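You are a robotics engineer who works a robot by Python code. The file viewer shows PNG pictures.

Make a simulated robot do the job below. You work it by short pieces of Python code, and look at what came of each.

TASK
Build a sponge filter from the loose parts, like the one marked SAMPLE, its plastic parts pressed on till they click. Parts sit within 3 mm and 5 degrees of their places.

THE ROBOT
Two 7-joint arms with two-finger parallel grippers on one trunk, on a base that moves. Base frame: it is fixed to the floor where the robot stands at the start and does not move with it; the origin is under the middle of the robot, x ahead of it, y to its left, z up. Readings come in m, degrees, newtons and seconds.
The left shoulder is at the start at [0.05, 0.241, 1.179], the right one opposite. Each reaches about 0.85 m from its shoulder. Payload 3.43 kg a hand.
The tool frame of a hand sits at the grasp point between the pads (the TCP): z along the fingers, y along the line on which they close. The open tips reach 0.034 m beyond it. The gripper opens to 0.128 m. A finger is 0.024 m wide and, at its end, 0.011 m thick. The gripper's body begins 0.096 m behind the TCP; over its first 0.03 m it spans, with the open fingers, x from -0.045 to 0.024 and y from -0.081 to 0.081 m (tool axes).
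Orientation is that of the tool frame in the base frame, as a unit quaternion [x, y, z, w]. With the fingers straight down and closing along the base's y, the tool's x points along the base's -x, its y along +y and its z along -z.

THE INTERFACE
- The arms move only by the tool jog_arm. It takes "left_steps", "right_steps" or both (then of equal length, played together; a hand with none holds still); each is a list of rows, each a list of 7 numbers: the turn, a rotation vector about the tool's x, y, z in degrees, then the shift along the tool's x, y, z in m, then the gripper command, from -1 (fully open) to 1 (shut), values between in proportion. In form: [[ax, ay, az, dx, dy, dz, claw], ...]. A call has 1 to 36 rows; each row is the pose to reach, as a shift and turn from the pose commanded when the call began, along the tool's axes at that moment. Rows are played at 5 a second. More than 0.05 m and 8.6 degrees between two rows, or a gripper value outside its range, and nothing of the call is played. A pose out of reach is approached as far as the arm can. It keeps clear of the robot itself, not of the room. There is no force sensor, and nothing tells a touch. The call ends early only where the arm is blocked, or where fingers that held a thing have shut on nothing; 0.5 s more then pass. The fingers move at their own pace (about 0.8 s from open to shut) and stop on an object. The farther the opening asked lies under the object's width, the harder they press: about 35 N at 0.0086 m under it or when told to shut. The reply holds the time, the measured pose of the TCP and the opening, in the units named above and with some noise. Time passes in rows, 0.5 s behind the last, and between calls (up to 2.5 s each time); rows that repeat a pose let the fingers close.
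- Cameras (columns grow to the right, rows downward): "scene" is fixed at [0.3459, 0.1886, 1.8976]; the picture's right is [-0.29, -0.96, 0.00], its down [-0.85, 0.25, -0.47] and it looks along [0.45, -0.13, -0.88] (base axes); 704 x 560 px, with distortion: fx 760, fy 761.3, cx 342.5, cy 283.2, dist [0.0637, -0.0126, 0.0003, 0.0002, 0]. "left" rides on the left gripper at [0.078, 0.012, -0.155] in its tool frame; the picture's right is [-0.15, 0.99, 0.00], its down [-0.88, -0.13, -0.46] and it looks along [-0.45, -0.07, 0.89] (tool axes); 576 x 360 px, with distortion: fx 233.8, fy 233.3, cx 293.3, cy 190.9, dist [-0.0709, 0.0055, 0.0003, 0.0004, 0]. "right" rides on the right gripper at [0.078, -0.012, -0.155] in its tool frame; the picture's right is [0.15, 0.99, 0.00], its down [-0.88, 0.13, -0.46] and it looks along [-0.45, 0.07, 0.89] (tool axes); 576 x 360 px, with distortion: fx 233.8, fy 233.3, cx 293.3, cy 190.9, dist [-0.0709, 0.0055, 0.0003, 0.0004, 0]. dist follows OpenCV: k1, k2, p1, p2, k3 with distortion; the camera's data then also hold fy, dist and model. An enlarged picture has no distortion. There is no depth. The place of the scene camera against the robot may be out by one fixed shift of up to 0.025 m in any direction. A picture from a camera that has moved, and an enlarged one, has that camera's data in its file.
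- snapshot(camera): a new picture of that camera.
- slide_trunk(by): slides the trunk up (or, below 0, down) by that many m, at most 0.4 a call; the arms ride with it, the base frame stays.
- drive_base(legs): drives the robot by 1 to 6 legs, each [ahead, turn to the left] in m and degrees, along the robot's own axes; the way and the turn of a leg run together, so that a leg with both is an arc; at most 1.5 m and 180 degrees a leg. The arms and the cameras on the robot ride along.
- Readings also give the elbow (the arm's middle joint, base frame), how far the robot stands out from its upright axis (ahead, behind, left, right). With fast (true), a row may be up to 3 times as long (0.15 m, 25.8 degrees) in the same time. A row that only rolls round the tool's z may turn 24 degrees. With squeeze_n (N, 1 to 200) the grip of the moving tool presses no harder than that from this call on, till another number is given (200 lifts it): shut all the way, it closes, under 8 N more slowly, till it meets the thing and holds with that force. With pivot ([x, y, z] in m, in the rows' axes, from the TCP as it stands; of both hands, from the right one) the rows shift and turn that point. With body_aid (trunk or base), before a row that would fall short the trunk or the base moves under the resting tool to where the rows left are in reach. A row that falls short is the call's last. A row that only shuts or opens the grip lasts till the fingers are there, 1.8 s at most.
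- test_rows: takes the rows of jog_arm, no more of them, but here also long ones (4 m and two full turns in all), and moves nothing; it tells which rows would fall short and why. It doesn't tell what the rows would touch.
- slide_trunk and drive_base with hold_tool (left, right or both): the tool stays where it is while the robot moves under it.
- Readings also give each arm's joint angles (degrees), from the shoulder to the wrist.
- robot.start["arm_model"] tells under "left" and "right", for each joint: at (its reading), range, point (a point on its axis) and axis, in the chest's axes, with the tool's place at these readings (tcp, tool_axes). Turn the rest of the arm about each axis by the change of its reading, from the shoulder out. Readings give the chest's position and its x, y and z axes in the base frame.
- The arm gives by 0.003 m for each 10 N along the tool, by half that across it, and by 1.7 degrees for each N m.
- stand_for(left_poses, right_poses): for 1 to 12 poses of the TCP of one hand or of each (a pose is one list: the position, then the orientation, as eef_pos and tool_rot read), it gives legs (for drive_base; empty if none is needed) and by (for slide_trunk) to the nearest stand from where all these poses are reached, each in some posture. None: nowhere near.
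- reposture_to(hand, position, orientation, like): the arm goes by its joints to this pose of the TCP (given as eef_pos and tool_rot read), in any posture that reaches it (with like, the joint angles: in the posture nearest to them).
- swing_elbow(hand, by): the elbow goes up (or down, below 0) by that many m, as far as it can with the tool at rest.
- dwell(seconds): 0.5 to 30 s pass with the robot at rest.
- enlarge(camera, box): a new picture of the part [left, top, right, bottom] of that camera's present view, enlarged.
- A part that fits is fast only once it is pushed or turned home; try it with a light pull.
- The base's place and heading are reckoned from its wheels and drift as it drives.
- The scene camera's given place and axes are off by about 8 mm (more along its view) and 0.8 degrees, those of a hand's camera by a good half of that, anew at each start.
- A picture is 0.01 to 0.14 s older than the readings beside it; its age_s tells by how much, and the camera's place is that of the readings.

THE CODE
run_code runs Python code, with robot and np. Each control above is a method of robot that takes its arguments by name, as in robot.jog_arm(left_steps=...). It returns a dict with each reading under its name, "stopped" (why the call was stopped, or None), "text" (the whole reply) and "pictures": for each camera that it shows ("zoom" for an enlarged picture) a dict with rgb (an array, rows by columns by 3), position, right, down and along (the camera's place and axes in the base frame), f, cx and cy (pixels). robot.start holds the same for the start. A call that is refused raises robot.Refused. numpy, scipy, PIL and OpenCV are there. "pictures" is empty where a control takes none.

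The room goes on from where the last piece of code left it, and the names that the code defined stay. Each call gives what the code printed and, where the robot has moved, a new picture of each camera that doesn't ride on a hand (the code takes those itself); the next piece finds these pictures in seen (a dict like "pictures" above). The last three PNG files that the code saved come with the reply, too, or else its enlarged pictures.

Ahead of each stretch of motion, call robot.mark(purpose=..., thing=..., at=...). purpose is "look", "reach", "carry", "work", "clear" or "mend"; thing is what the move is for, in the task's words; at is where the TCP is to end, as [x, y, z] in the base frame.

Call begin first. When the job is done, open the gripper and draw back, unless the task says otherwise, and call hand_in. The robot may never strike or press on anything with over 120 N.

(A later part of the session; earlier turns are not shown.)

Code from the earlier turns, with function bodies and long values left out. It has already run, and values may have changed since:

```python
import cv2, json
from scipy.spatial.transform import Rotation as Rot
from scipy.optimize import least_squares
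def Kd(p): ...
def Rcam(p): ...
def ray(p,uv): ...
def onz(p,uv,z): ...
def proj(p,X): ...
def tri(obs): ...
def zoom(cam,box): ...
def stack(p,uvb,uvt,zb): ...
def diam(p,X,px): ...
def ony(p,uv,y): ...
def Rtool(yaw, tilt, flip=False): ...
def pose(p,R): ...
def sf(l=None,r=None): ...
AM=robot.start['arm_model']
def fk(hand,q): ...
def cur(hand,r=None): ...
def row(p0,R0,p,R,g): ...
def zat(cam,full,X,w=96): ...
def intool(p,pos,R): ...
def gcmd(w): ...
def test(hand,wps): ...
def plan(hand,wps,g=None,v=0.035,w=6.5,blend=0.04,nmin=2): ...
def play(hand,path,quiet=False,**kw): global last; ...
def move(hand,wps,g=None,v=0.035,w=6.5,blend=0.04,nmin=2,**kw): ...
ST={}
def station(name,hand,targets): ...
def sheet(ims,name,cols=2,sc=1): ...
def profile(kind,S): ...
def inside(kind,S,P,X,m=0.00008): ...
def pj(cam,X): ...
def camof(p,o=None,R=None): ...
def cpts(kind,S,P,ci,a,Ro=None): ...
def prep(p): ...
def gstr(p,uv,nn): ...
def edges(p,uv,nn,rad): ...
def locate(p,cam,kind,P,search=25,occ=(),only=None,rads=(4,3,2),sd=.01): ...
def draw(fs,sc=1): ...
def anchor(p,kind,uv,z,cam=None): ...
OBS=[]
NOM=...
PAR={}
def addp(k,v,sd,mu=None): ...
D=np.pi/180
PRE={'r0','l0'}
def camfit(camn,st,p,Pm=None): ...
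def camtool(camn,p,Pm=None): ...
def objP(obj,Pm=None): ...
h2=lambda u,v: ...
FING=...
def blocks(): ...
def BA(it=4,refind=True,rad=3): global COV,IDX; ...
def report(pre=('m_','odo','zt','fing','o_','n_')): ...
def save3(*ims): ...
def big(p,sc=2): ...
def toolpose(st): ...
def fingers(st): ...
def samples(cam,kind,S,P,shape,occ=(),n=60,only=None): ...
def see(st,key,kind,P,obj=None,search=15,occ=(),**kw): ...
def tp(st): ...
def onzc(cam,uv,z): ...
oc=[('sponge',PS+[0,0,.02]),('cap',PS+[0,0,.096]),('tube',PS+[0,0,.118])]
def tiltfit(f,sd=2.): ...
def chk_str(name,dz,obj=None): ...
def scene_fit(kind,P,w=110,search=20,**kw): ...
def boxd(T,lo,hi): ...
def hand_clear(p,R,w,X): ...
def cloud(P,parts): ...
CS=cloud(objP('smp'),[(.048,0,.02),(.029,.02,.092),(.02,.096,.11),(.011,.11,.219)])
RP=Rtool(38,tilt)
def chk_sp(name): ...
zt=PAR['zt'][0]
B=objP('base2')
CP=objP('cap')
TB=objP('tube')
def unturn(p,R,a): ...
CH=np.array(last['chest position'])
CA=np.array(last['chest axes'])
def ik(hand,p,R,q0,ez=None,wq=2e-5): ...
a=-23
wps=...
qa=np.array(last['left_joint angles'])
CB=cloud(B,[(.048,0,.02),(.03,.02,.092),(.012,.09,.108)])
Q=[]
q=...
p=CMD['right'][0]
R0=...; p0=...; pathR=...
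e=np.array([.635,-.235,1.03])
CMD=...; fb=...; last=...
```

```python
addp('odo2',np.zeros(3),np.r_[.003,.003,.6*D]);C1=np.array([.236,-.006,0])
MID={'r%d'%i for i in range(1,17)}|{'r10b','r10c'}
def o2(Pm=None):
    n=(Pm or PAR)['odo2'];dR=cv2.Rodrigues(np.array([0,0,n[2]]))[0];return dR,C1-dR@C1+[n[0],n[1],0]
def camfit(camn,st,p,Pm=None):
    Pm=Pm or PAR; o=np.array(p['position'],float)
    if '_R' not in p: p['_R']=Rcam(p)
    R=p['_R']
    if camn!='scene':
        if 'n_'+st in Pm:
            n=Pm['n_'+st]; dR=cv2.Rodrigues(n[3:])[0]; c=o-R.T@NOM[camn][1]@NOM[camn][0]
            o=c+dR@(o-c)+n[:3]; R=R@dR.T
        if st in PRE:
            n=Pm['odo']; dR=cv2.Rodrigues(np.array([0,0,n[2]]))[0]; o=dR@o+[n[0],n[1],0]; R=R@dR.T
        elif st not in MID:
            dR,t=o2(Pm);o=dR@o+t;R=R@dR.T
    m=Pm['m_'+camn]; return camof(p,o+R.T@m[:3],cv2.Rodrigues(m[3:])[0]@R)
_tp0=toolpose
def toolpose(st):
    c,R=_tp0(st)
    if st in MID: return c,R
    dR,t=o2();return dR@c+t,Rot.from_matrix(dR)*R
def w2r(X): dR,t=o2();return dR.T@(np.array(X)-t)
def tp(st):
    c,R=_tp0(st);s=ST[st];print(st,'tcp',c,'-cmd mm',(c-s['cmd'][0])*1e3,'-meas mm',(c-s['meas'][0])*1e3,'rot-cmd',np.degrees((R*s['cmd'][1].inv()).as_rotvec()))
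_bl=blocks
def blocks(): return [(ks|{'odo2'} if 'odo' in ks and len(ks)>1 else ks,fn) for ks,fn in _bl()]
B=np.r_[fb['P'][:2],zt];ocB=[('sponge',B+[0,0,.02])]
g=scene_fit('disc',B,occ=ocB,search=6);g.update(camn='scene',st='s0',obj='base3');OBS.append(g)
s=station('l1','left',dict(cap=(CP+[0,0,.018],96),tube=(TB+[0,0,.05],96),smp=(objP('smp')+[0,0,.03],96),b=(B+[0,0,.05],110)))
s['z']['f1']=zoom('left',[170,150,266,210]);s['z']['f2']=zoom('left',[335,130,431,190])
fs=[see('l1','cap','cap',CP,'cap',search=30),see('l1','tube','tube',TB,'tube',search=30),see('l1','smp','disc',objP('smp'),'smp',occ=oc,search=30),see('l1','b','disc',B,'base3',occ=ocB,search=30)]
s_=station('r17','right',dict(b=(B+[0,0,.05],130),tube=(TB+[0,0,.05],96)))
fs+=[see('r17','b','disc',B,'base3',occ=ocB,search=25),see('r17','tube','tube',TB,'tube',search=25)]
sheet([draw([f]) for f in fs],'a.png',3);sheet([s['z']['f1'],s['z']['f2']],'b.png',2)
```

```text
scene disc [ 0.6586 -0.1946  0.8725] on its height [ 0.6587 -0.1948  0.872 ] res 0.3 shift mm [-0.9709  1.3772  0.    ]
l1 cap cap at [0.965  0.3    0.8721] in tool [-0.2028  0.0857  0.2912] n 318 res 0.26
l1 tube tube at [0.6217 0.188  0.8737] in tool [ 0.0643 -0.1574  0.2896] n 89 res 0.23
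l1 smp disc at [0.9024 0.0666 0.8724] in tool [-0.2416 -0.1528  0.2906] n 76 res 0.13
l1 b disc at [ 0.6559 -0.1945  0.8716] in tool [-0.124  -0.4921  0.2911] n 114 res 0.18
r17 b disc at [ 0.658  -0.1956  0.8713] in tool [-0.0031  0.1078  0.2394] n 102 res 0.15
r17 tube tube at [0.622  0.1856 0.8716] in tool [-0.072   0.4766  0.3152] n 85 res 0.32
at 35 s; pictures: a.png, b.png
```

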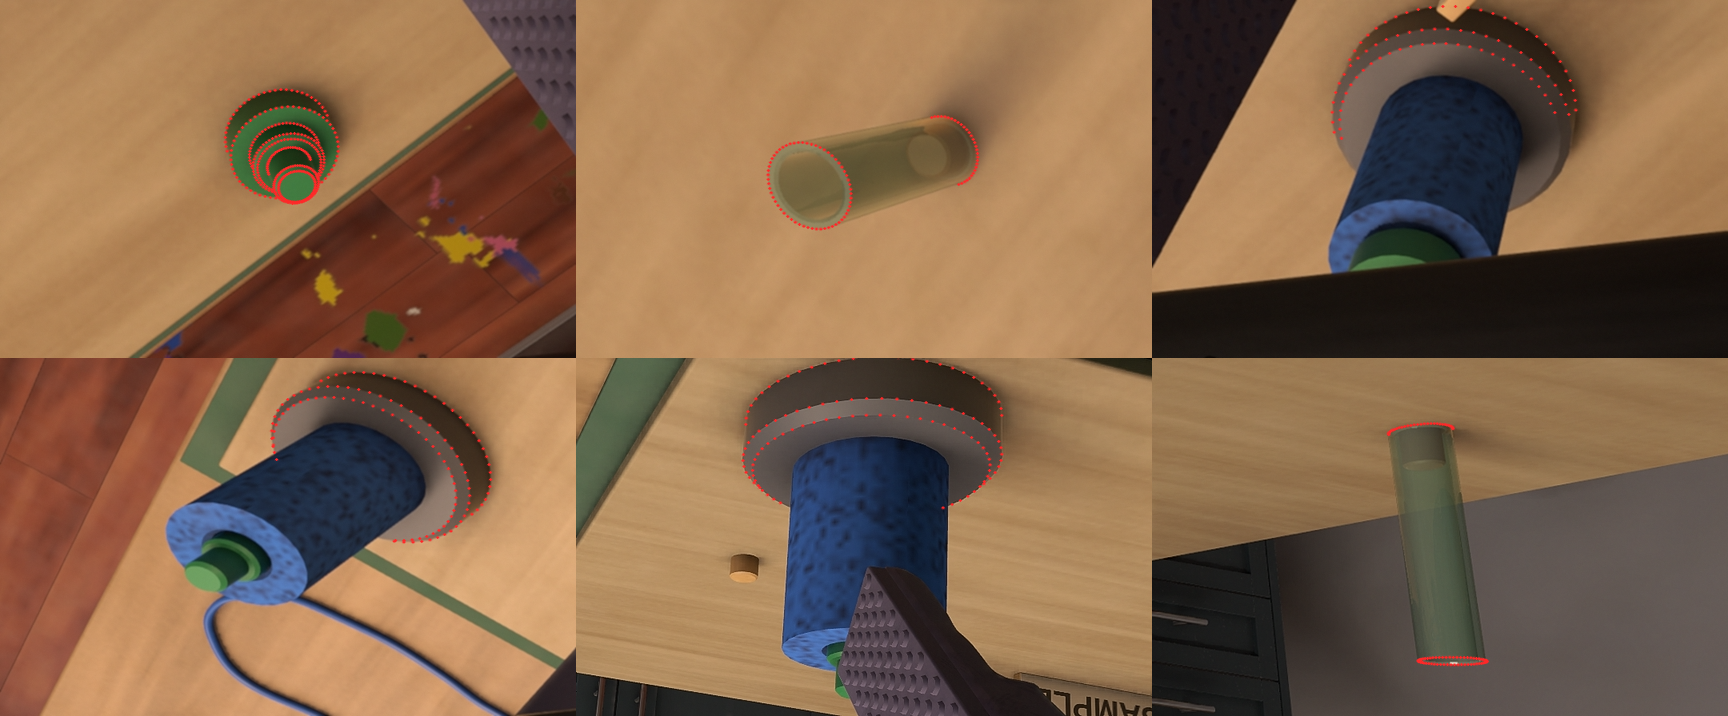

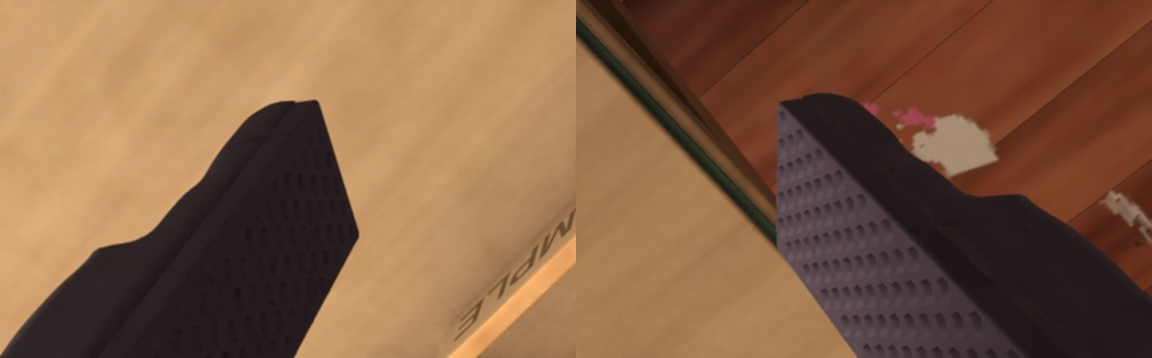

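```python
z=ST['l1']['z']
FING+=[('left',z['f1'],(317.5,99.5),1,-1,.128),('left',z['f1'],(358.5,236),-1,-1,.128),('left',z['f2'],(779-576,101.5),1,1,.128),('left',z['f2'],(777-576,247),-1,1,.128)]
BA(2);report(('m_','odo2','zt','fing','o_','n_l1','n_r16','n_r17'));zt=PAR['zt'][0];B=objP('base3');CP=objP('cap');TB=objP('tube')
CH=np.array(last['chest position']);CA=np.array(last['chest axes']);qa=np.array(last['left_joint angles'])
RC=Rtool(0,0);pre=w2r(CP+[-.008,0,.13])
q,e=ik('left',pre,RC,np.array([88,58,-82,42,84,-97,10.]),ez=0.0);print(np.round(q,1),e)
for s_ in np.linspace(0,1,7):
    x,M,pts=fk('left',qa+(q-qa)*s_);x=CH+CA.T@x;print(x,np.round(hand_clear(x,Rot.from_matrix(CA.T@M),.128,CS),3))
if e<1e-3:
    robot.mark(purpose='reach',thing='cap (green stepped top)',at=[float(x) for x in pre])
    last=robot.reposture_to(hand='left',position=[float(x) for x in pre],orientation=[float(x) for x in RC.as_quat()],like=[float(x) for x in q]);print(last['text'])
    CMD['left']=(pre,RC)
    s=station('l2','left',dict(cap=(CP+[0,0,.018],96),smp=(objP('smp')+[0,0,.04],150)));tp('l2')
    f=see('l2','cap','cap',CP,search=20);f2=see('l2','smp','disc',objP('smp'),'smp',occ=oc)
    save3(big(s['full']),draw([f],2),draw([f2],2))
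```

```text
m_scene [ 0.7   3.41 -0.96  0.45  0.13  0.43] +- [0.96 0.78 1.01 0.03 0.05 0.06]
m_left [-1.82  0.44 -3.19  0.77  0.17  0.27] +- [0.36 0.55 0.71 0.1  0.09 0.07]
m_right [-1.63 -1.94  9.52 -0.32 -0.35 -0.09] +- [0.22 0.44 0.6  0.05 0.06 0.05]
zt [872.14] +- [0.61]
fing [11.67  0.91 34.17] +- [0.09 0.26 0.99]
o_base [ 659.77 -193.84] +- [0.45 0.37]
o_str [ 806.02 -150.3 ] +- [0.44 0.34]
o_sponge [988.67 -96.34] +- [0.49 0.43]
o_cap [965.25 300.07] +- [0.71 0.55]
o_tube [622.56 186.26] +- [0.61 0.47]
o_sp@smp [20.07] +- [0.14]
o_cap@smp [96.39] +- [0.14]
o_tube@smp [118.67] +- [0.19]
o_smp [904.17  66.43] +- [0.52 0.41]
o_sponge2 [1009.59  -20.67] +- [0.52 0.46]
o_base2 [ 659.63 -195.27] +- [0.45 0.37]
odo2 [1.23 0.05 2.45] +- [0.83 1.05 1.66]
n_r16 [-0.79  1.12 -0.14  0.03  0.02  0.01] +- [0.49 0.52 0.57 0.1  0.1  0.1 ]
o_base3 [ 658.84 -194.92] +- [0.45 0.38]
n_l1 [ 0.57 -0.07  0.56 -0.04 -0.01  0.09] +- [0.83 0.79 0.52 0.08 0.09 0.08]
n_r17 [-0.43  0.07  0.25  0.   -0.01 -0.03] +- [0.83 0.77 0.56 0.06 0.09 0.08]
{'Rb': 47.81, 'hb': 19.98, 'cb': 3.98, 'cbh': 4.04, 'rp': 8.95, 'hp': 11.96, 'c': 1.4, 'Rs': 12.0, 'hs': 75.98, 'rp2': 8.45, 'hp2': 12.0, 'Rg': 28.9, 'hg': 71.97, 'ri': 12.5, 'c2': 2.0, 'Rc': 19.93, 'hc1': 12.98, 'Rc2': 13.0, 'hc2': 22.07, 'rp3': 8.0, 'hc3': 35.98, 'Rt': 10.48, 'ht': 99.98, 'rti': 8.5}
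[('s0', 'base', 0.22), ('s0', 'str', 0.34), ('s0', 'sponge', 0.21), ('s0', 'cap', 0.33), ('s0', 'tube', 0.25), ('r0', 'base', 0.21), ('r0', 'tube', 0.16), ('l0', 'base', 0.26), ('r1', 'base', 0.2), ('r1', 'str', 0.28), ('r1', 'cap', 0.19), ('r2', 'base', 0.26), ('r2', 'str', 0.28), ('r2', 'cap', 0.21), ('r2', 'sponge', 0.2), ('r3', 'str', 0.33), ('r3', 'base', 0.36), ('s0', 'smp', 0.21), ('r2', 'smp', 0.2), ('r3', 'smp', 0.13), ('r2', 'sp@smp', 0.14), ('r2', 'cap@smp', 0.27), ('r2', 'tube@smp', 0.17), ('s0', 'sp@smp', 0.2), ('s0', 'cap@smp', 0.29), ('s0', 'tube@smp', 0.12), ('r5', 'base', 0.29), ('r6', 'base', 0.21), ('r7', 'base', 0.23), ('r10', 'smp', 0.15), ('r10', 'sp@smp', 0.16), ('r11', 'sponge2', 0.11), ('s0', 'sponge2', 0.18), ('r11', 'smp', 0.17), ('r12', 'sponge2', 0.12), ('r14', 'base2', 0.19), ('s0', 'base2', 0.33), ('r15', 'base2', 0.22), ('r16', 'base3', 0.19), ('s0', 'base3', 0.31), ('l1', 'cap', 0.31), ('l1', 'tube', 0.19), ('l1', 'smp', 0.18), ('l1', 'base3', 0.18), ('r17', 'base3', 0.21), ('r17', 'tube', 0.44)]
[  89.    52.5  -69.5   38.7   73.9 -101.7    8.7] 1.0607724503656738e-05
[0.745  0.3044 1.1631] [0.23  0.26  0.351 0.314]
[0.7772 0.362  1.1269] [0.232 0.273 0.363 0.338]
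[0.8076 0.3896 1.0708] [0.236 0.275 0.356 0.342]
[0.8408 0.3842 1.0141] [0.206 0.258 0.327 0.321]
[0.8773 0.3561 0.9756] [0.167 0.223 0.281 0.279]
[0.9166 0.3223 0.9686] [0.131 0.177 0.229 0.226]
[0.9567 0.2983 1.0022] [0.122 0.138 0.186 0.185]
time_s: 38.7
left_eef_pos: [0.9575, 0.2998, 1.001]
left_tool_rot: [0.001, 1.0, -0.002, -0.001]
left_width: 0.128
left_joint angles: [87.1, 52.0, -64.3, 38.3, 70.4, -103.0, 8.0]
left_elbow: [0.6655, 0.3211, 1.1778]
right_eef_pos: [0.5275, -0.3611, 1.0287]
right_tool_rot: [-0.166, 0.898, 0.073, 0.4]
right_width: 0.1
right_joint angles: [98.1, 87.3, -96.7, 138.6, -95.4, 43.0, -171.0]
right_elbow: [0.0877, -0.5445, 1.1822]
trunk travel left (down, up): [-0.351, 0.05]
robot x, y, heading: [0.2355, -0.008, -24.4]
stands out: [0.581, 0.28, 0.654, 0.612]
chest position: [0.2358, -0.0061, 1.1815]
chest axes: [[0.9117, -0.4108, 0.0001], [0.4108, 0.9117, -0.0002], [0.0, 0.0002, 1.0]]
l2 tcp [0.9566 0.2994 1.0033] -cmd mm [-0.1465  1.1726  1.1515] -meas mm [-0.8758 -0.3804  2.2875] rot-cmd [-0.1119  0.3236  0.0177]
l2 cap cap at [0.9652 0.3003 0.8725] in tool [-0.0088 -0.0007  0.1307] n 318 res 0.3
l2 smp disc at [0.9041 0.0665 0.8722] in tool [ 0.0529 -0.2344  0.1319] n 108 res 0.24
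at 39 s; pictures: scene, a.png, b.png, c.png
```

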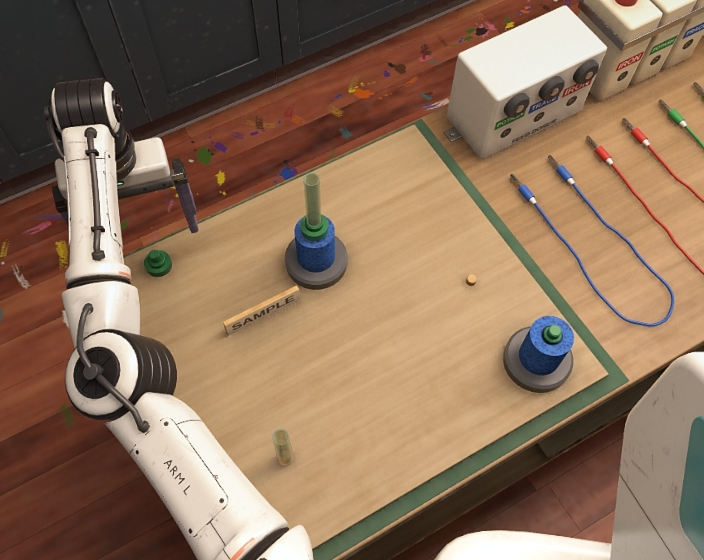

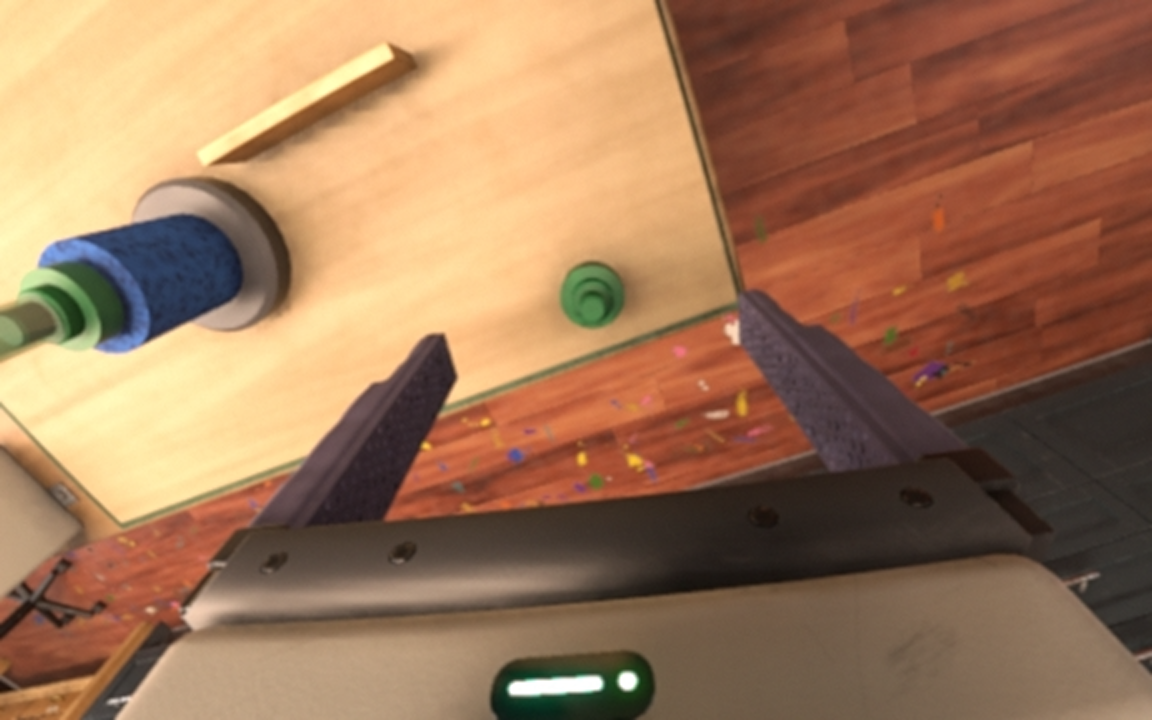

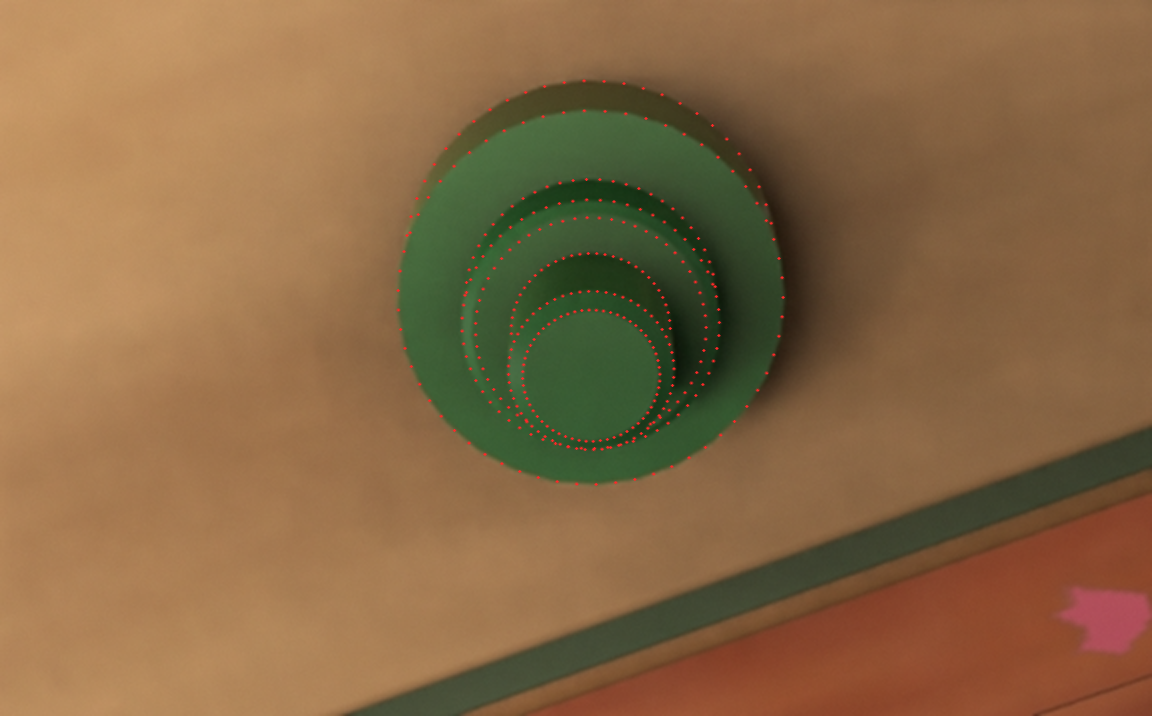

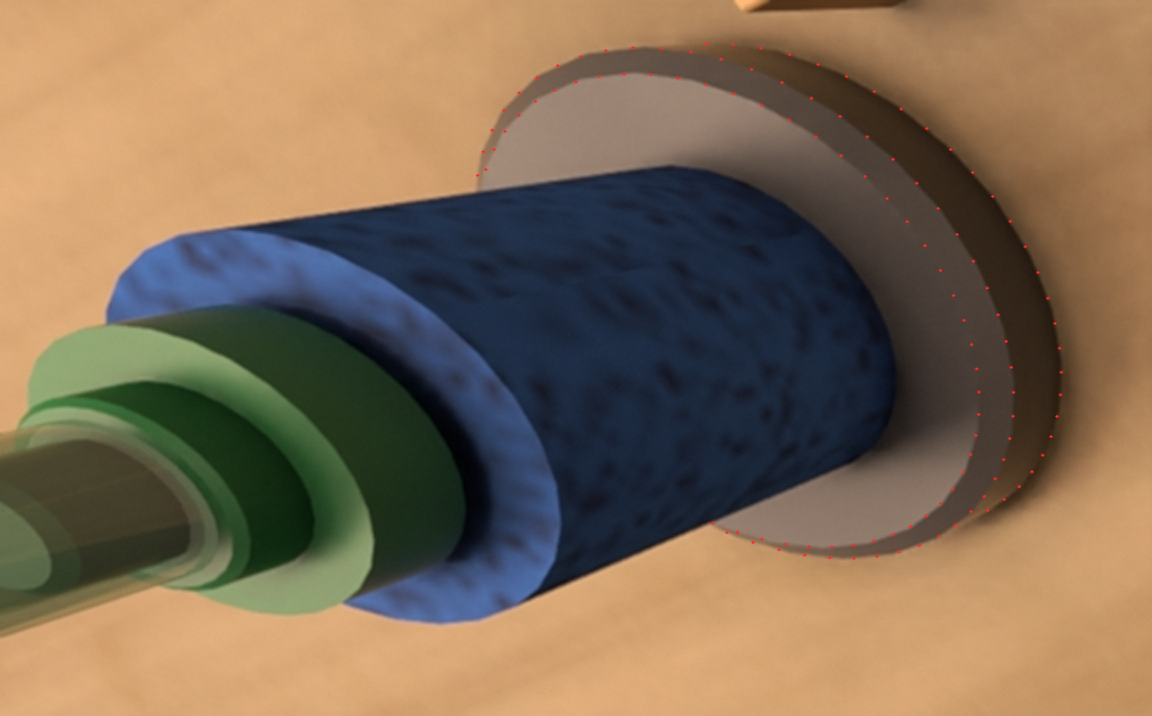

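```python
f.update(obj='cap');OBS.append(f)
c,R=toolpose('l2');GC=CMD['left'][0]+(f['P']+[0,0,.0365]-c)
path=plan('left',[(GC+[0,0,.04],RC),(GC,RC)],g=gcmd(.066),v=.025,blend=.02);p0,R0=CMD['left']
RK=Rtool(-50,0)
t=robot.test_rows(left_steps=[row(p0,R0,*x) for x in path]+[row(p0,R0,*x,1) for x in((GC+[-.01,0,.06],RC),([.79,.22,1.05],Rtool(-20,0)),([.71,.03,1.06],Rtool(-38,0)),(B+[0,0,.18],RK),(B+[0,0,.12],RK))])['text'];print(t)
if t.startswith('every'):
    robot.mark(purpose='reach',thing='cap (green stepped top)',at=[float(x) for x in GC])
    play('left',path)
    s=station('l3','left',dict(cap=(CP+[0,0,.018],140)));tp('l3')
    f=see('l3','cap','cap',CP,search=20)
    save3(big(s['full']),draw([f],2))
```

```text
every row is in reach
left 6 rows; stopped None | pos [0.9652 0.2967 0.907 ] err mm [ 0.3253 -0.6523 -0.8408] rot err [-0.1146 -0.1146 -0.1146] w 0.0663 q [76.1, 50.2, -62.4, 35.1, 71.2, -92.1, 6.6] chest [0.2358, -0.0063, 1.1815]
l3 tcp [0.9647 0.2978 0.9073] -cmd mm [-0.2158  0.4679 -0.5905] -meas mm [-0.5411  1.1202  0.2502] rot-cmd [-0.1046 -0.0952  0.003 ]
l3 cap cap at [0.9657 0.2993 0.871 ] in tool [-0.0005 -0.0003  0.0363] n 294 res 0.32
at 40 s; pictures: scene, a.png, b.png
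```

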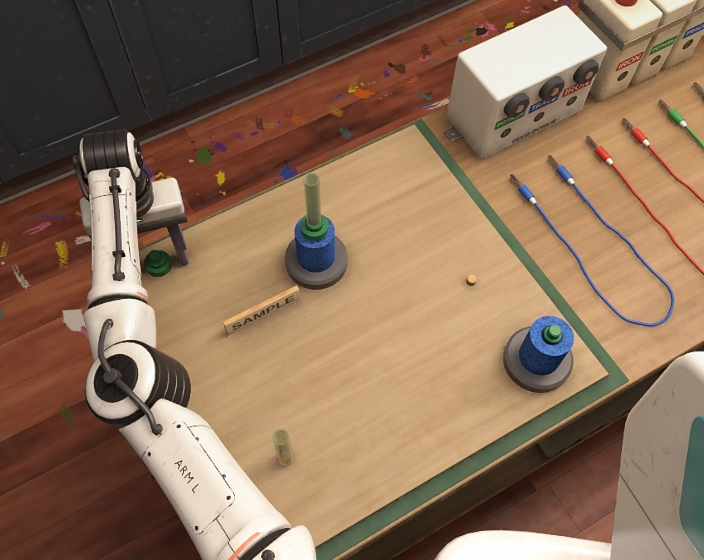

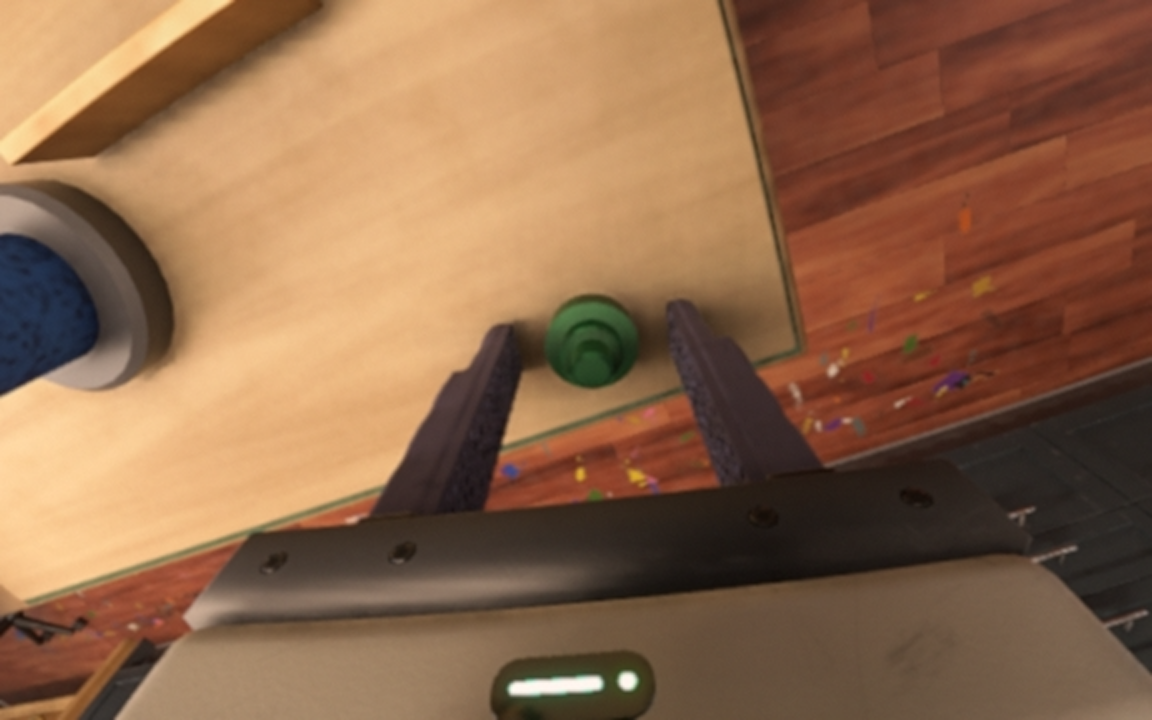

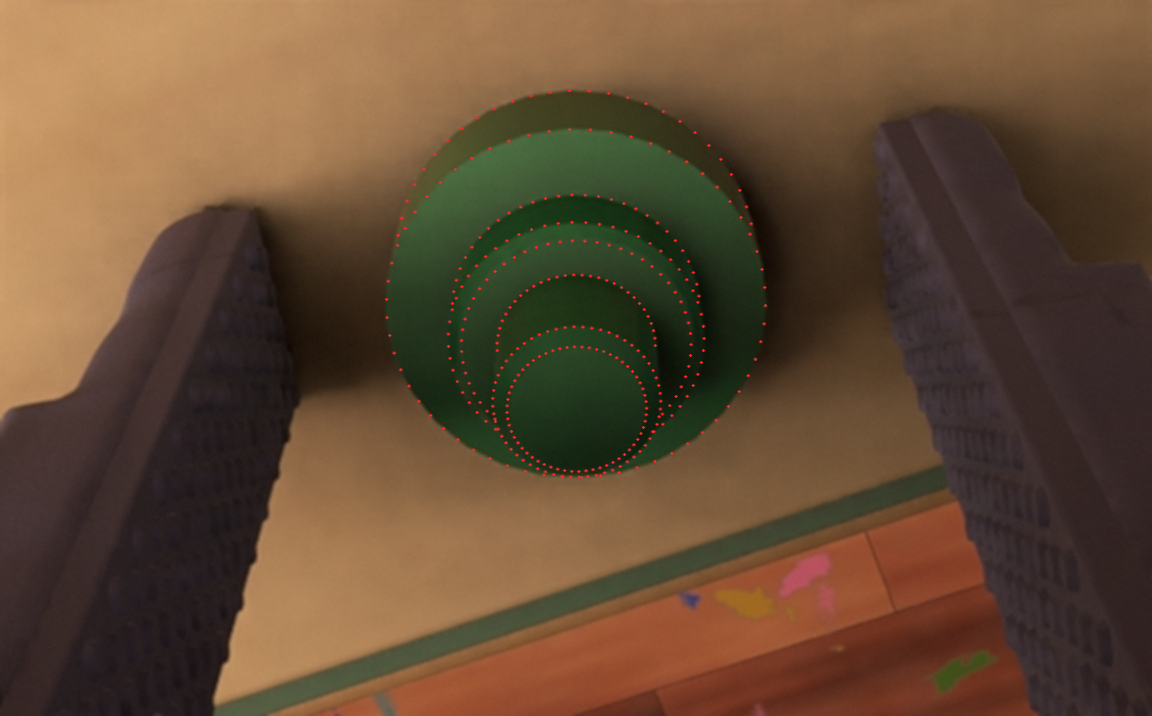

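```python
f.update(obj='cap');OBS.append(f)
robot.mark(purpose='reach',thing='cap (green stepped top)',at=[float(x) for x in GC])
play('left',[(GC,RC,1.)],squeeze_n=200)
s=station('l4','left',dict(cap=(CP+[0,0,.018],140)));f=see('l4','cap','cap',CP,search=12);tiltfit(f)
c,R=toolpose('l4');TC=R.inv().apply(f['P']-c)
g=scene_fit('disc',B,occ=ocB,search=12)
tgt=w2r(B+[0,0,.108+.006])-RK.apply(TC)
path=plan('left',[(GC+[-.008,0,.05],RC),([.79,.215,1.045],Rtool(-20,0)),([.705,.02,1.05],Rtool(-38,0)),(tgt+[.004,.02,.026],RK),(tgt,RK)],v=.042,blend=.05)
CT=cloud(TB,[(.011,0,.1)]);CB=cloud(B,[(.048,0,.02),(.03,.02,.092),(.012,.09,.108)])
for n,X in(('sample',CS),('tube',CT),('stack',CB)):print(n,np.min([hand_clear(p,R,.04,X) for p,R,_ in path],0))
print(np.array([p+R.apply(TC)-B for p,R,_ in path])[[0,1,-4,-3,-2,-1]])
p0,R0=CMD['left'];t=robot.test_rows(left_steps=[row(p0,R0,*x) for x in path]+[row(p0,R0,tgt-[0,0,.035],RK,1)])['text'];print(t)
def chk_cap(name):
    s=station(name,'left',{});c,R=toolpose(name);P=c+R.apply(TC);tp(name)
    s['z']['b']=zat('left',s['full'],B+[0,0,.04],230);s['z']['cap']=zat('left',s['full'],P+[0,0,.005],140)
    fa=see(name,'cap','cap',P,search=9);Pa,ta=tiltfit(fa)
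    fb=see(name,'b','disc',B,occ=[('cap',fa['P'])]+ocB);fa2=see(name,'b','cap',fa['P'],search=0)
    fc=see(name,'b','sponge',fb['P']+[0,0,.02],occ=[('cap',fa['P'])],search=3)
    print('cap-base mm',(fa['P']-fb['P'])*1e3,(Pa-fb['P'])*1e3,'sponge-base',(fc['P']-fb['P'])*1e3)
    g=scene_fit('disc',B,occ=ocB,search=15,w=150)
    ga=dict(g,kind='cap',P=g['Q']+Pa-fb['P'],occ=(fingers(name),))
    zr=zoom('right',[300,150,420,225]);gr=dict(ga,p=zr,cam=camfit('right','r17',zr),occ=(fingers('r17'),))
    save3(draw([fa2,fb,fc],2),draw([g,ga]),draw([gr],2));return fa,fb,Pa
if t.startswith('every') and .034<last['left_width']<.042 and np.linalg.norm(g['Q']-B)<.002:
    robot.mark(purpose='carry',thing='cap, onto the peg of the strainer',at=[float(x) for x in tgt])
    play('left',path); fa,fb,Pa=chk_cap('l5')
```

```text
left 1 rows; stopped None | pos [0.9652 0.2967 0.907 ] err mm [ 0.3253 -0.6523 -0.8408] rot err [-0.1146 -0.1146 -0.1146] w 0.0389 q [76.1, 50.2, -62.3, 35.2, 71.2, -92.1, 6.7] chest [0.2359, -0.0063, 1.1815]
l4 cap cap at [0.9657 0.2996 0.8709] in tool [-0.0005 -0.      0.0364] n 274 res 0.31
  tiltfit cap [965.7604 299.5469 870.7406] tilt deg [-0.0299  0.091 ] res 0.27
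scene disc [ 0.6587 -0.1947  0.8728] on its height [ 0.6588 -0.1949  0.8721] res 0.32 shift mm [0.0138 0.022  0.    ]
sample [0.1155 0.0818 0.1629 0.1382]
tube [0.1229 0.1998 0.2081 0.2547]
stack [0.0104 0.1384 0.1784 0.2124]
[[ 0.3039  0.4923  0.0156]
 [ 0.289   0.4865  0.0421]
 [ 0.0137  0.0692  0.1404]
 [ 0.0055  0.0325  0.1344]
 [-0.0001  0.0067  0.1241]
 [-0.0017 -0.0011  0.114 ]]
every row is in reach
left 19 rows; stopped None | pos [ 0.6558 -0.1966  1.0231] err mm [-1.0418 -0.9581  0.5602] rot err [-0.0484 -0.1039 -0.0546] w 0.0389 q [96.7, 10.4, -84.4, 83.1, 95.7, -97.6, 47.5] chest [0.2361, -0.006, 1.1798]
l5 tcp [ 0.6564 -0.1969  1.0235] -cmd mm [-0.4508 -1.2538  0.9691] -meas mm [ 0.591  -0.2957  0.4089] rot-cmd [ 0.1357 -0.0931 -0.1446]
l5 cap cap at [ 0.6584 -0.1962  0.9873] in tool [-0.0006 -0.0001  0.0362] n 293 res 0.31
  tiltfit cap [ 658.4794 -196.1968  987.0686] tilt deg [ 0.2676 -0.0262] res 0.27
l5 b disc at [ 0.6593 -0.1961  0.8718] in tool [-0.0011  0.0003  0.1517] n 92 res 0.14
l5 b cap at [ 0.6582 -0.196   0.9877] in tool [-0.0002 -0.0001  0.0358] n 321 res 0.32
l5 b sponge at [ 0.6593 -0.1957  0.8905] in tool [-0.0008  0.0006  0.1331] n 47 res 0.15
cap-base mm [ -0.8757  -0.123  115.5218] [ -0.802   -0.0961 115.2987] sponge-base [ 0.0144  0.356  18.6863]
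scene disc [ 0.6588 -0.1948  0.8724] on its height [ 0.6589 -0.1949  0.8721] res 0.24 shift mm [0.085  0.0196 0.    ]
at 46 s; pictures: scene, a.png, b.png, c.png
```

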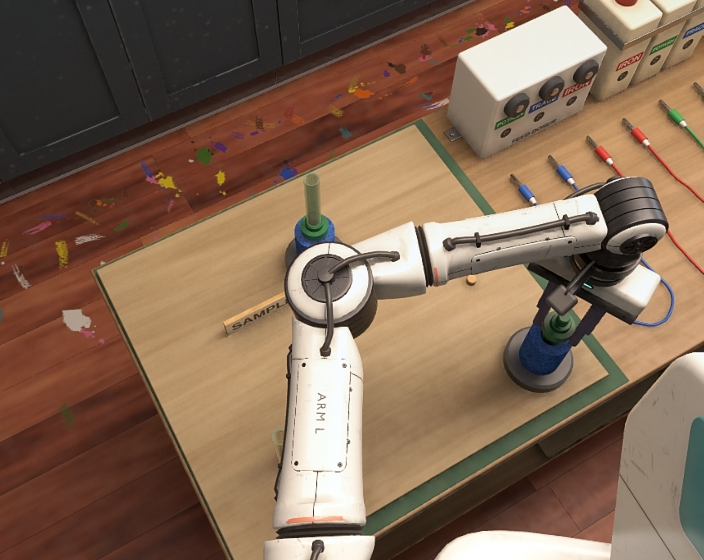

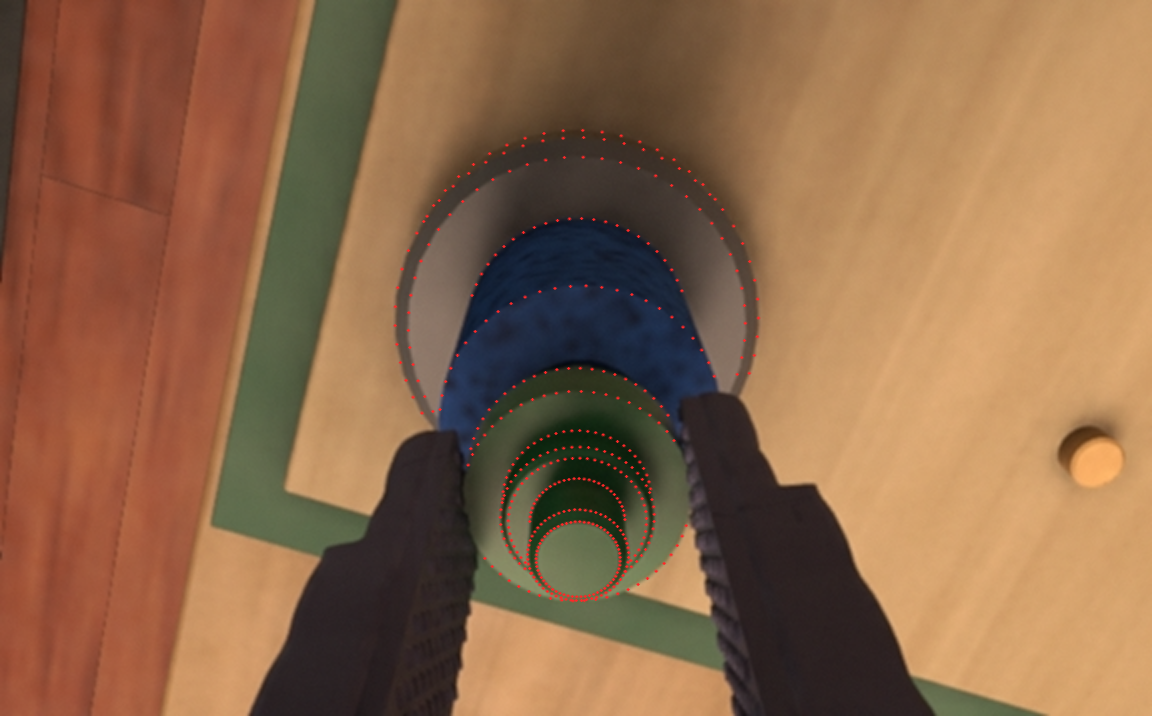

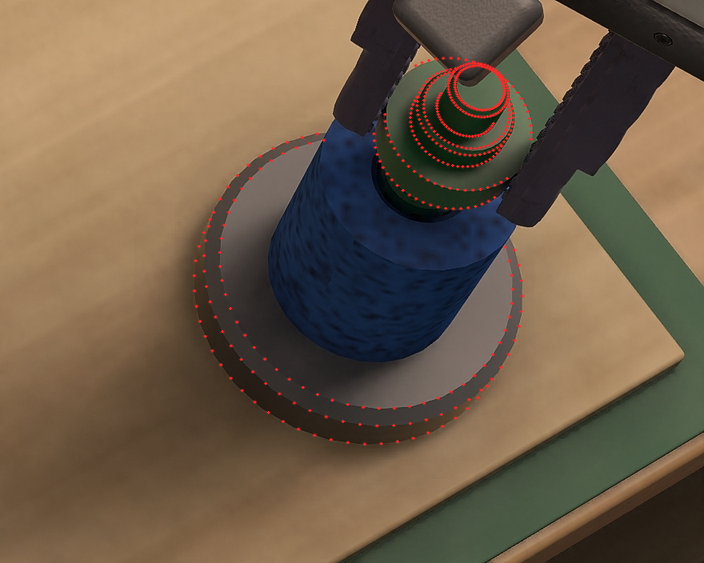

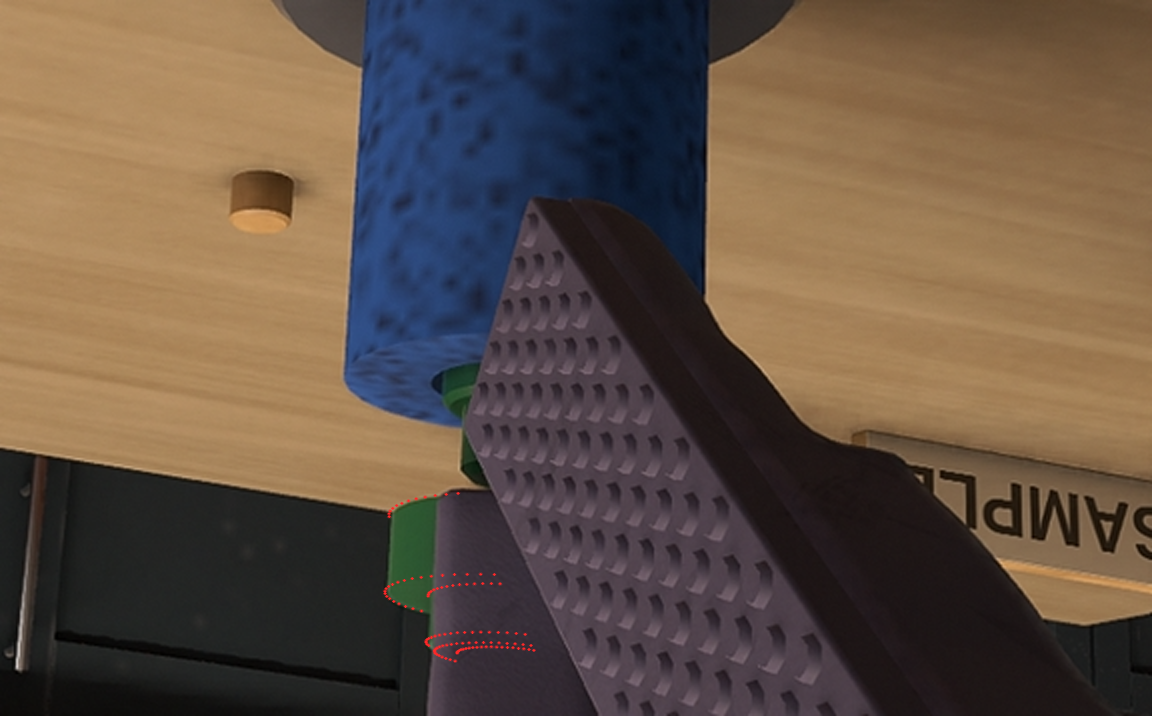

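```python
fb.update(obj='base3');OBS.append(fb)
p=CMD['left'][0]+[.00085,.0001,0];SEAT=p-[0,0,.0194]
robot.mark(purpose='work',thing='cap, pressed on the strainer till it clicks',at=[float(x) for x in SEAT])
play('left',[(p-[0,0,d/1e3],RK,1.) for d in(4,7.5,10.5,13.5)])
fa,fb,Pa=chk_cap('l6')
d=Pa-fb['P']
if d[2]<.1045 and np.hypot(*d[:2])<.0012:
    play('left',[(p-[0,0,d_/1e3],RK,1.) for d_ in(16.5,19.5,22.5,25.5,27.5)])
    fa,fb,Pa=chk_cap('l7')
```

```text
left 4 rows; stopped None | pos [ 0.6585 -0.1969  1.0087] err mm [ 0.8082 -1.3581 -0.3398] rot err [ 0.1039 -0.0484 -0.0546] w 0.0389 q [95.3, 10.7, -85.2, 83.6, 94.5, -96.5, 47.5] chest [0.2364, -0.0062, 1.1797]
l6 tcp [ 0.6574 -0.1964  1.0079] -cmd mm [-0.3169 -0.8219 -1.1816] -meas mm [-1.1251  0.5362 -0.8418] rot-cmd [ 0.2426  0.0847 -0.0875]
l6 cap cap at [ 0.6593 -0.1956  0.9718] in tool [-0.0006 -0.0001  0.036 ] n 299 res 0.33
  tiltfit cap [ 659.3316 -195.5767  971.4413] tilt deg [0.3857 0.1772] res 0.26
l6 b disc at [ 0.6587 -0.1956  0.8707] in tool [-0.0006 -0.0007  0.1372] n 87 res 0.15
l6 b cap at [ 0.6591 -0.1954  0.9722] in tool [-0.0002 -0.0001  0.0356] n 316 res 0.36
l6 b sponge at [ 0.6587 -0.1952  0.8906] in tool [-0.0002 -0.0004  0.1173] n 47 res 0.14
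cap-base mm [  0.5826  -0.0042 101.1471] [  0.5967   0.0254 100.7807] sponge-base [-0.0465  0.4304 19.91  ]
scene disc [ 0.6589 -0.1948  0.8723] on its height [ 0.6589 -0.1949  0.8721] res 0.25 shift mm [0.0798 0.0179 0.    ]
left 5 rows; stopped None | pos [ 0.6568 -0.1954  1.0029] err mm [-0.8918  0.1419  7.8602] rot err [-0.2492 -0.2632 -0.0546] w 0.0389 q [94.6, 11.0, -85.3, 84.0, 93.8, -95.8, 47.5] chest [0.2359, -0.0056, 1.1813]
l7 tcp [ 0.6581 -0.1959  1.0052] -cmd mm [ 0.3823 -0.3086 10.1261] -meas mm [ 1.2741 -0.4505  2.2659] rot-cmd [-0.2826 -0.187  -0.0334]
l7 cap cap at [ 0.6602 -0.1954  0.9687] in tool [-0.0005 -0.      0.0365] n 290 res 0.28
  tiltfit cap [ 660.2065 -195.393   968.7368] tilt deg [-0.1259 -0.0973] res 0.28
l7 b disc at [ 0.66   -0.1954  0.8727] in tool [ 0.0001 -0.0001  0.1324] n 86 res 0.19
l7 b cap at [ 0.6599 -0.1951  0.9691] in tool [-0.0002 -0.0001  0.036 ] n 319 res 0.33
l7 b sponge at [ 0.6599 -0.1949  0.8923] in tool [0.0005 0.0001 0.1128] n 52 res 0.23
cap-base mm [ 0.127   0.0314 95.9368] [ 0.1579 -0.0006 96.0058] sponge-base [-0.1255  0.5151 19.5871]
scene disc [ 0.6589 -0.1947  0.8723] on its height [ 0.6589 -0.1948  0.8721] res 0.24 shift mm [0.0949 0.1266 0.    ]
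at 48 s; pictures: scene, a.png, b.png, c.png
```

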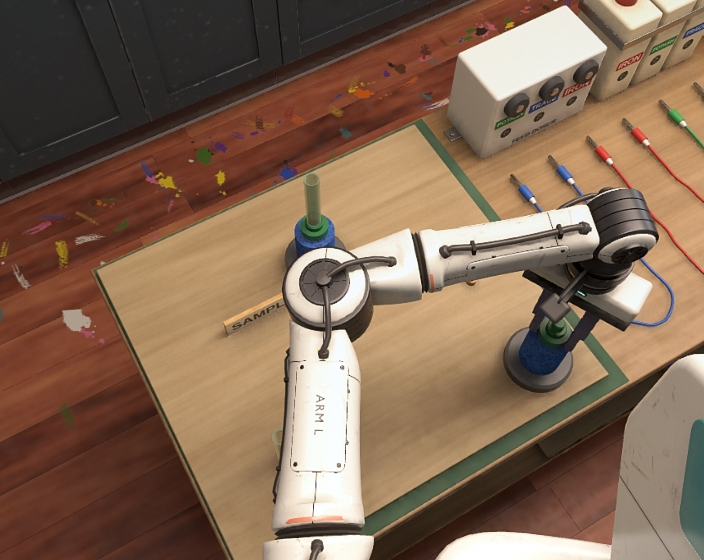

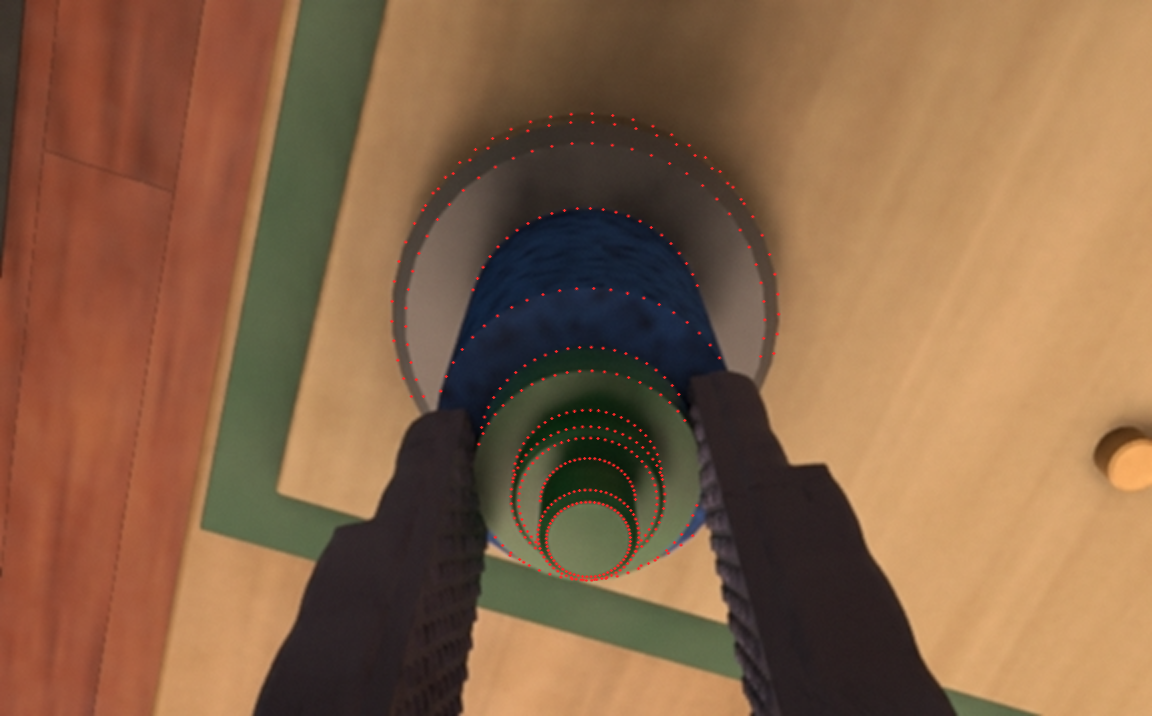

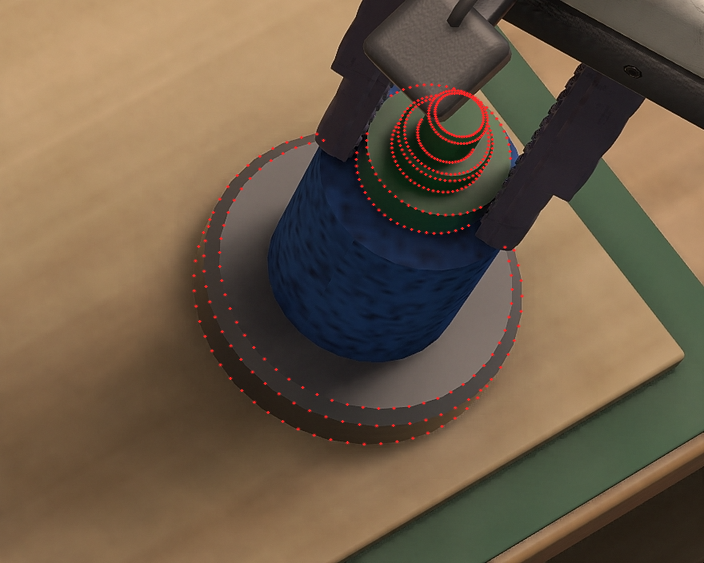

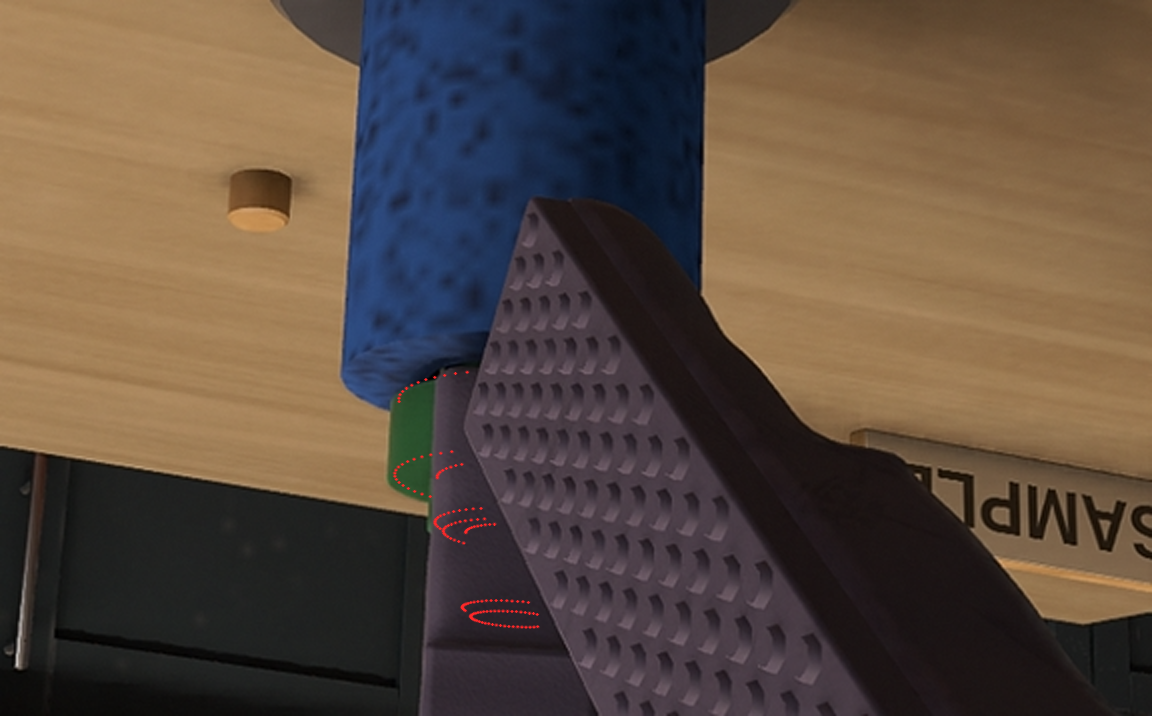

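```python
SEAT=SEAT+[0,0,.0006]
robot.mark(purpose='work',thing='cap, light pull to check the click',at=[float(x) for x in SEAT+[0,0,.004]])
play('left',[(SEAT+[0,0,d/1e3],RK,1.) for d in(-3,1,4.5)])
fa,fb,Pa=chk_cap('l8')
p0,R0=CMD['left']
for yaw in(-50,-65):
  for zg in(.078,.095):
    RT=Rtool(yaw,0)
    print(yaw,zg,robot.test_rows(left_steps=[row(p0,R0,*x,1) for x in((SEAT+[0,0,.06],RK),(TB+[0,0,.16],RT),(TB+[0,0,zg],RT),(TB+[0,0,zg+.05],RT),(B+[0,0.1,.165+zg],RK),(B+[0,0,.15+zg],RK),(B+[0,0,.108+zg],RK),(B+[0,0,.29],RK))])['text'])
```

```text
left 3 rows; stopped None | pos [ 0.6588 -0.1961  1.0061] err mm [ 1.1082 -0.5581 -2.1398] rot err [ 0.1522  0.0554 -0.1584] w 0.0389 q [94.9, 10.8, -85.0, 83.7, 94.2, -96.6, 47.5] chest [0.2364, -0.0063, 1.1796]
l8 tcp [ 0.658  -0.1947  1.007 ] -cmd mm [ 0.2798  0.8516 -1.2613] -meas mm [-0.8284  1.4097  0.8785] rot-cmd [ 0.2614  0.0258 -0.0559]
l8 cap cap at [ 0.6599 -0.194   0.9709] in tool [-0.0006 -0.0001  0.0361] n 300 res 0.33
  tiltfit cap [ 659.9708 -193.8839  970.5291] tilt deg [0.4515 0.0979] res 0.25
l8 b disc at [ 0.6597 -0.1932  0.8743] in tool [-0.0002 -0.0001  0.1327] n 85 res 0.14
l8 b cap at [ 0.6597 -0.1937  0.9713] in tool [-0.0003 -0.0001  0.0357] n 315 res 0.31
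l8 b sponge at [ 0.6595 -0.1929  0.8947] in tool [0.0002 0.0001 0.1122] n 49 res 0.29
cap-base mm [ 0.2362 -0.7483 96.6112] [ 0.2957 -0.6817 96.2299] sponge-base [-0.1336  0.3509 20.4476]
scene disc [ 0.6593 -0.193   0.8746] on its height [ 0.6601 -0.194   0.8721] res 0.25 shift mm [1.2823 0.9468 0.    ]
-50 0.078 every row is in reach
-50 0.095 every row is in reach
-65 0.078 every row is in reach
-65 0.095 every row is in reach
at 49 s; pictures: scene, a.png, b.png, c.png
```

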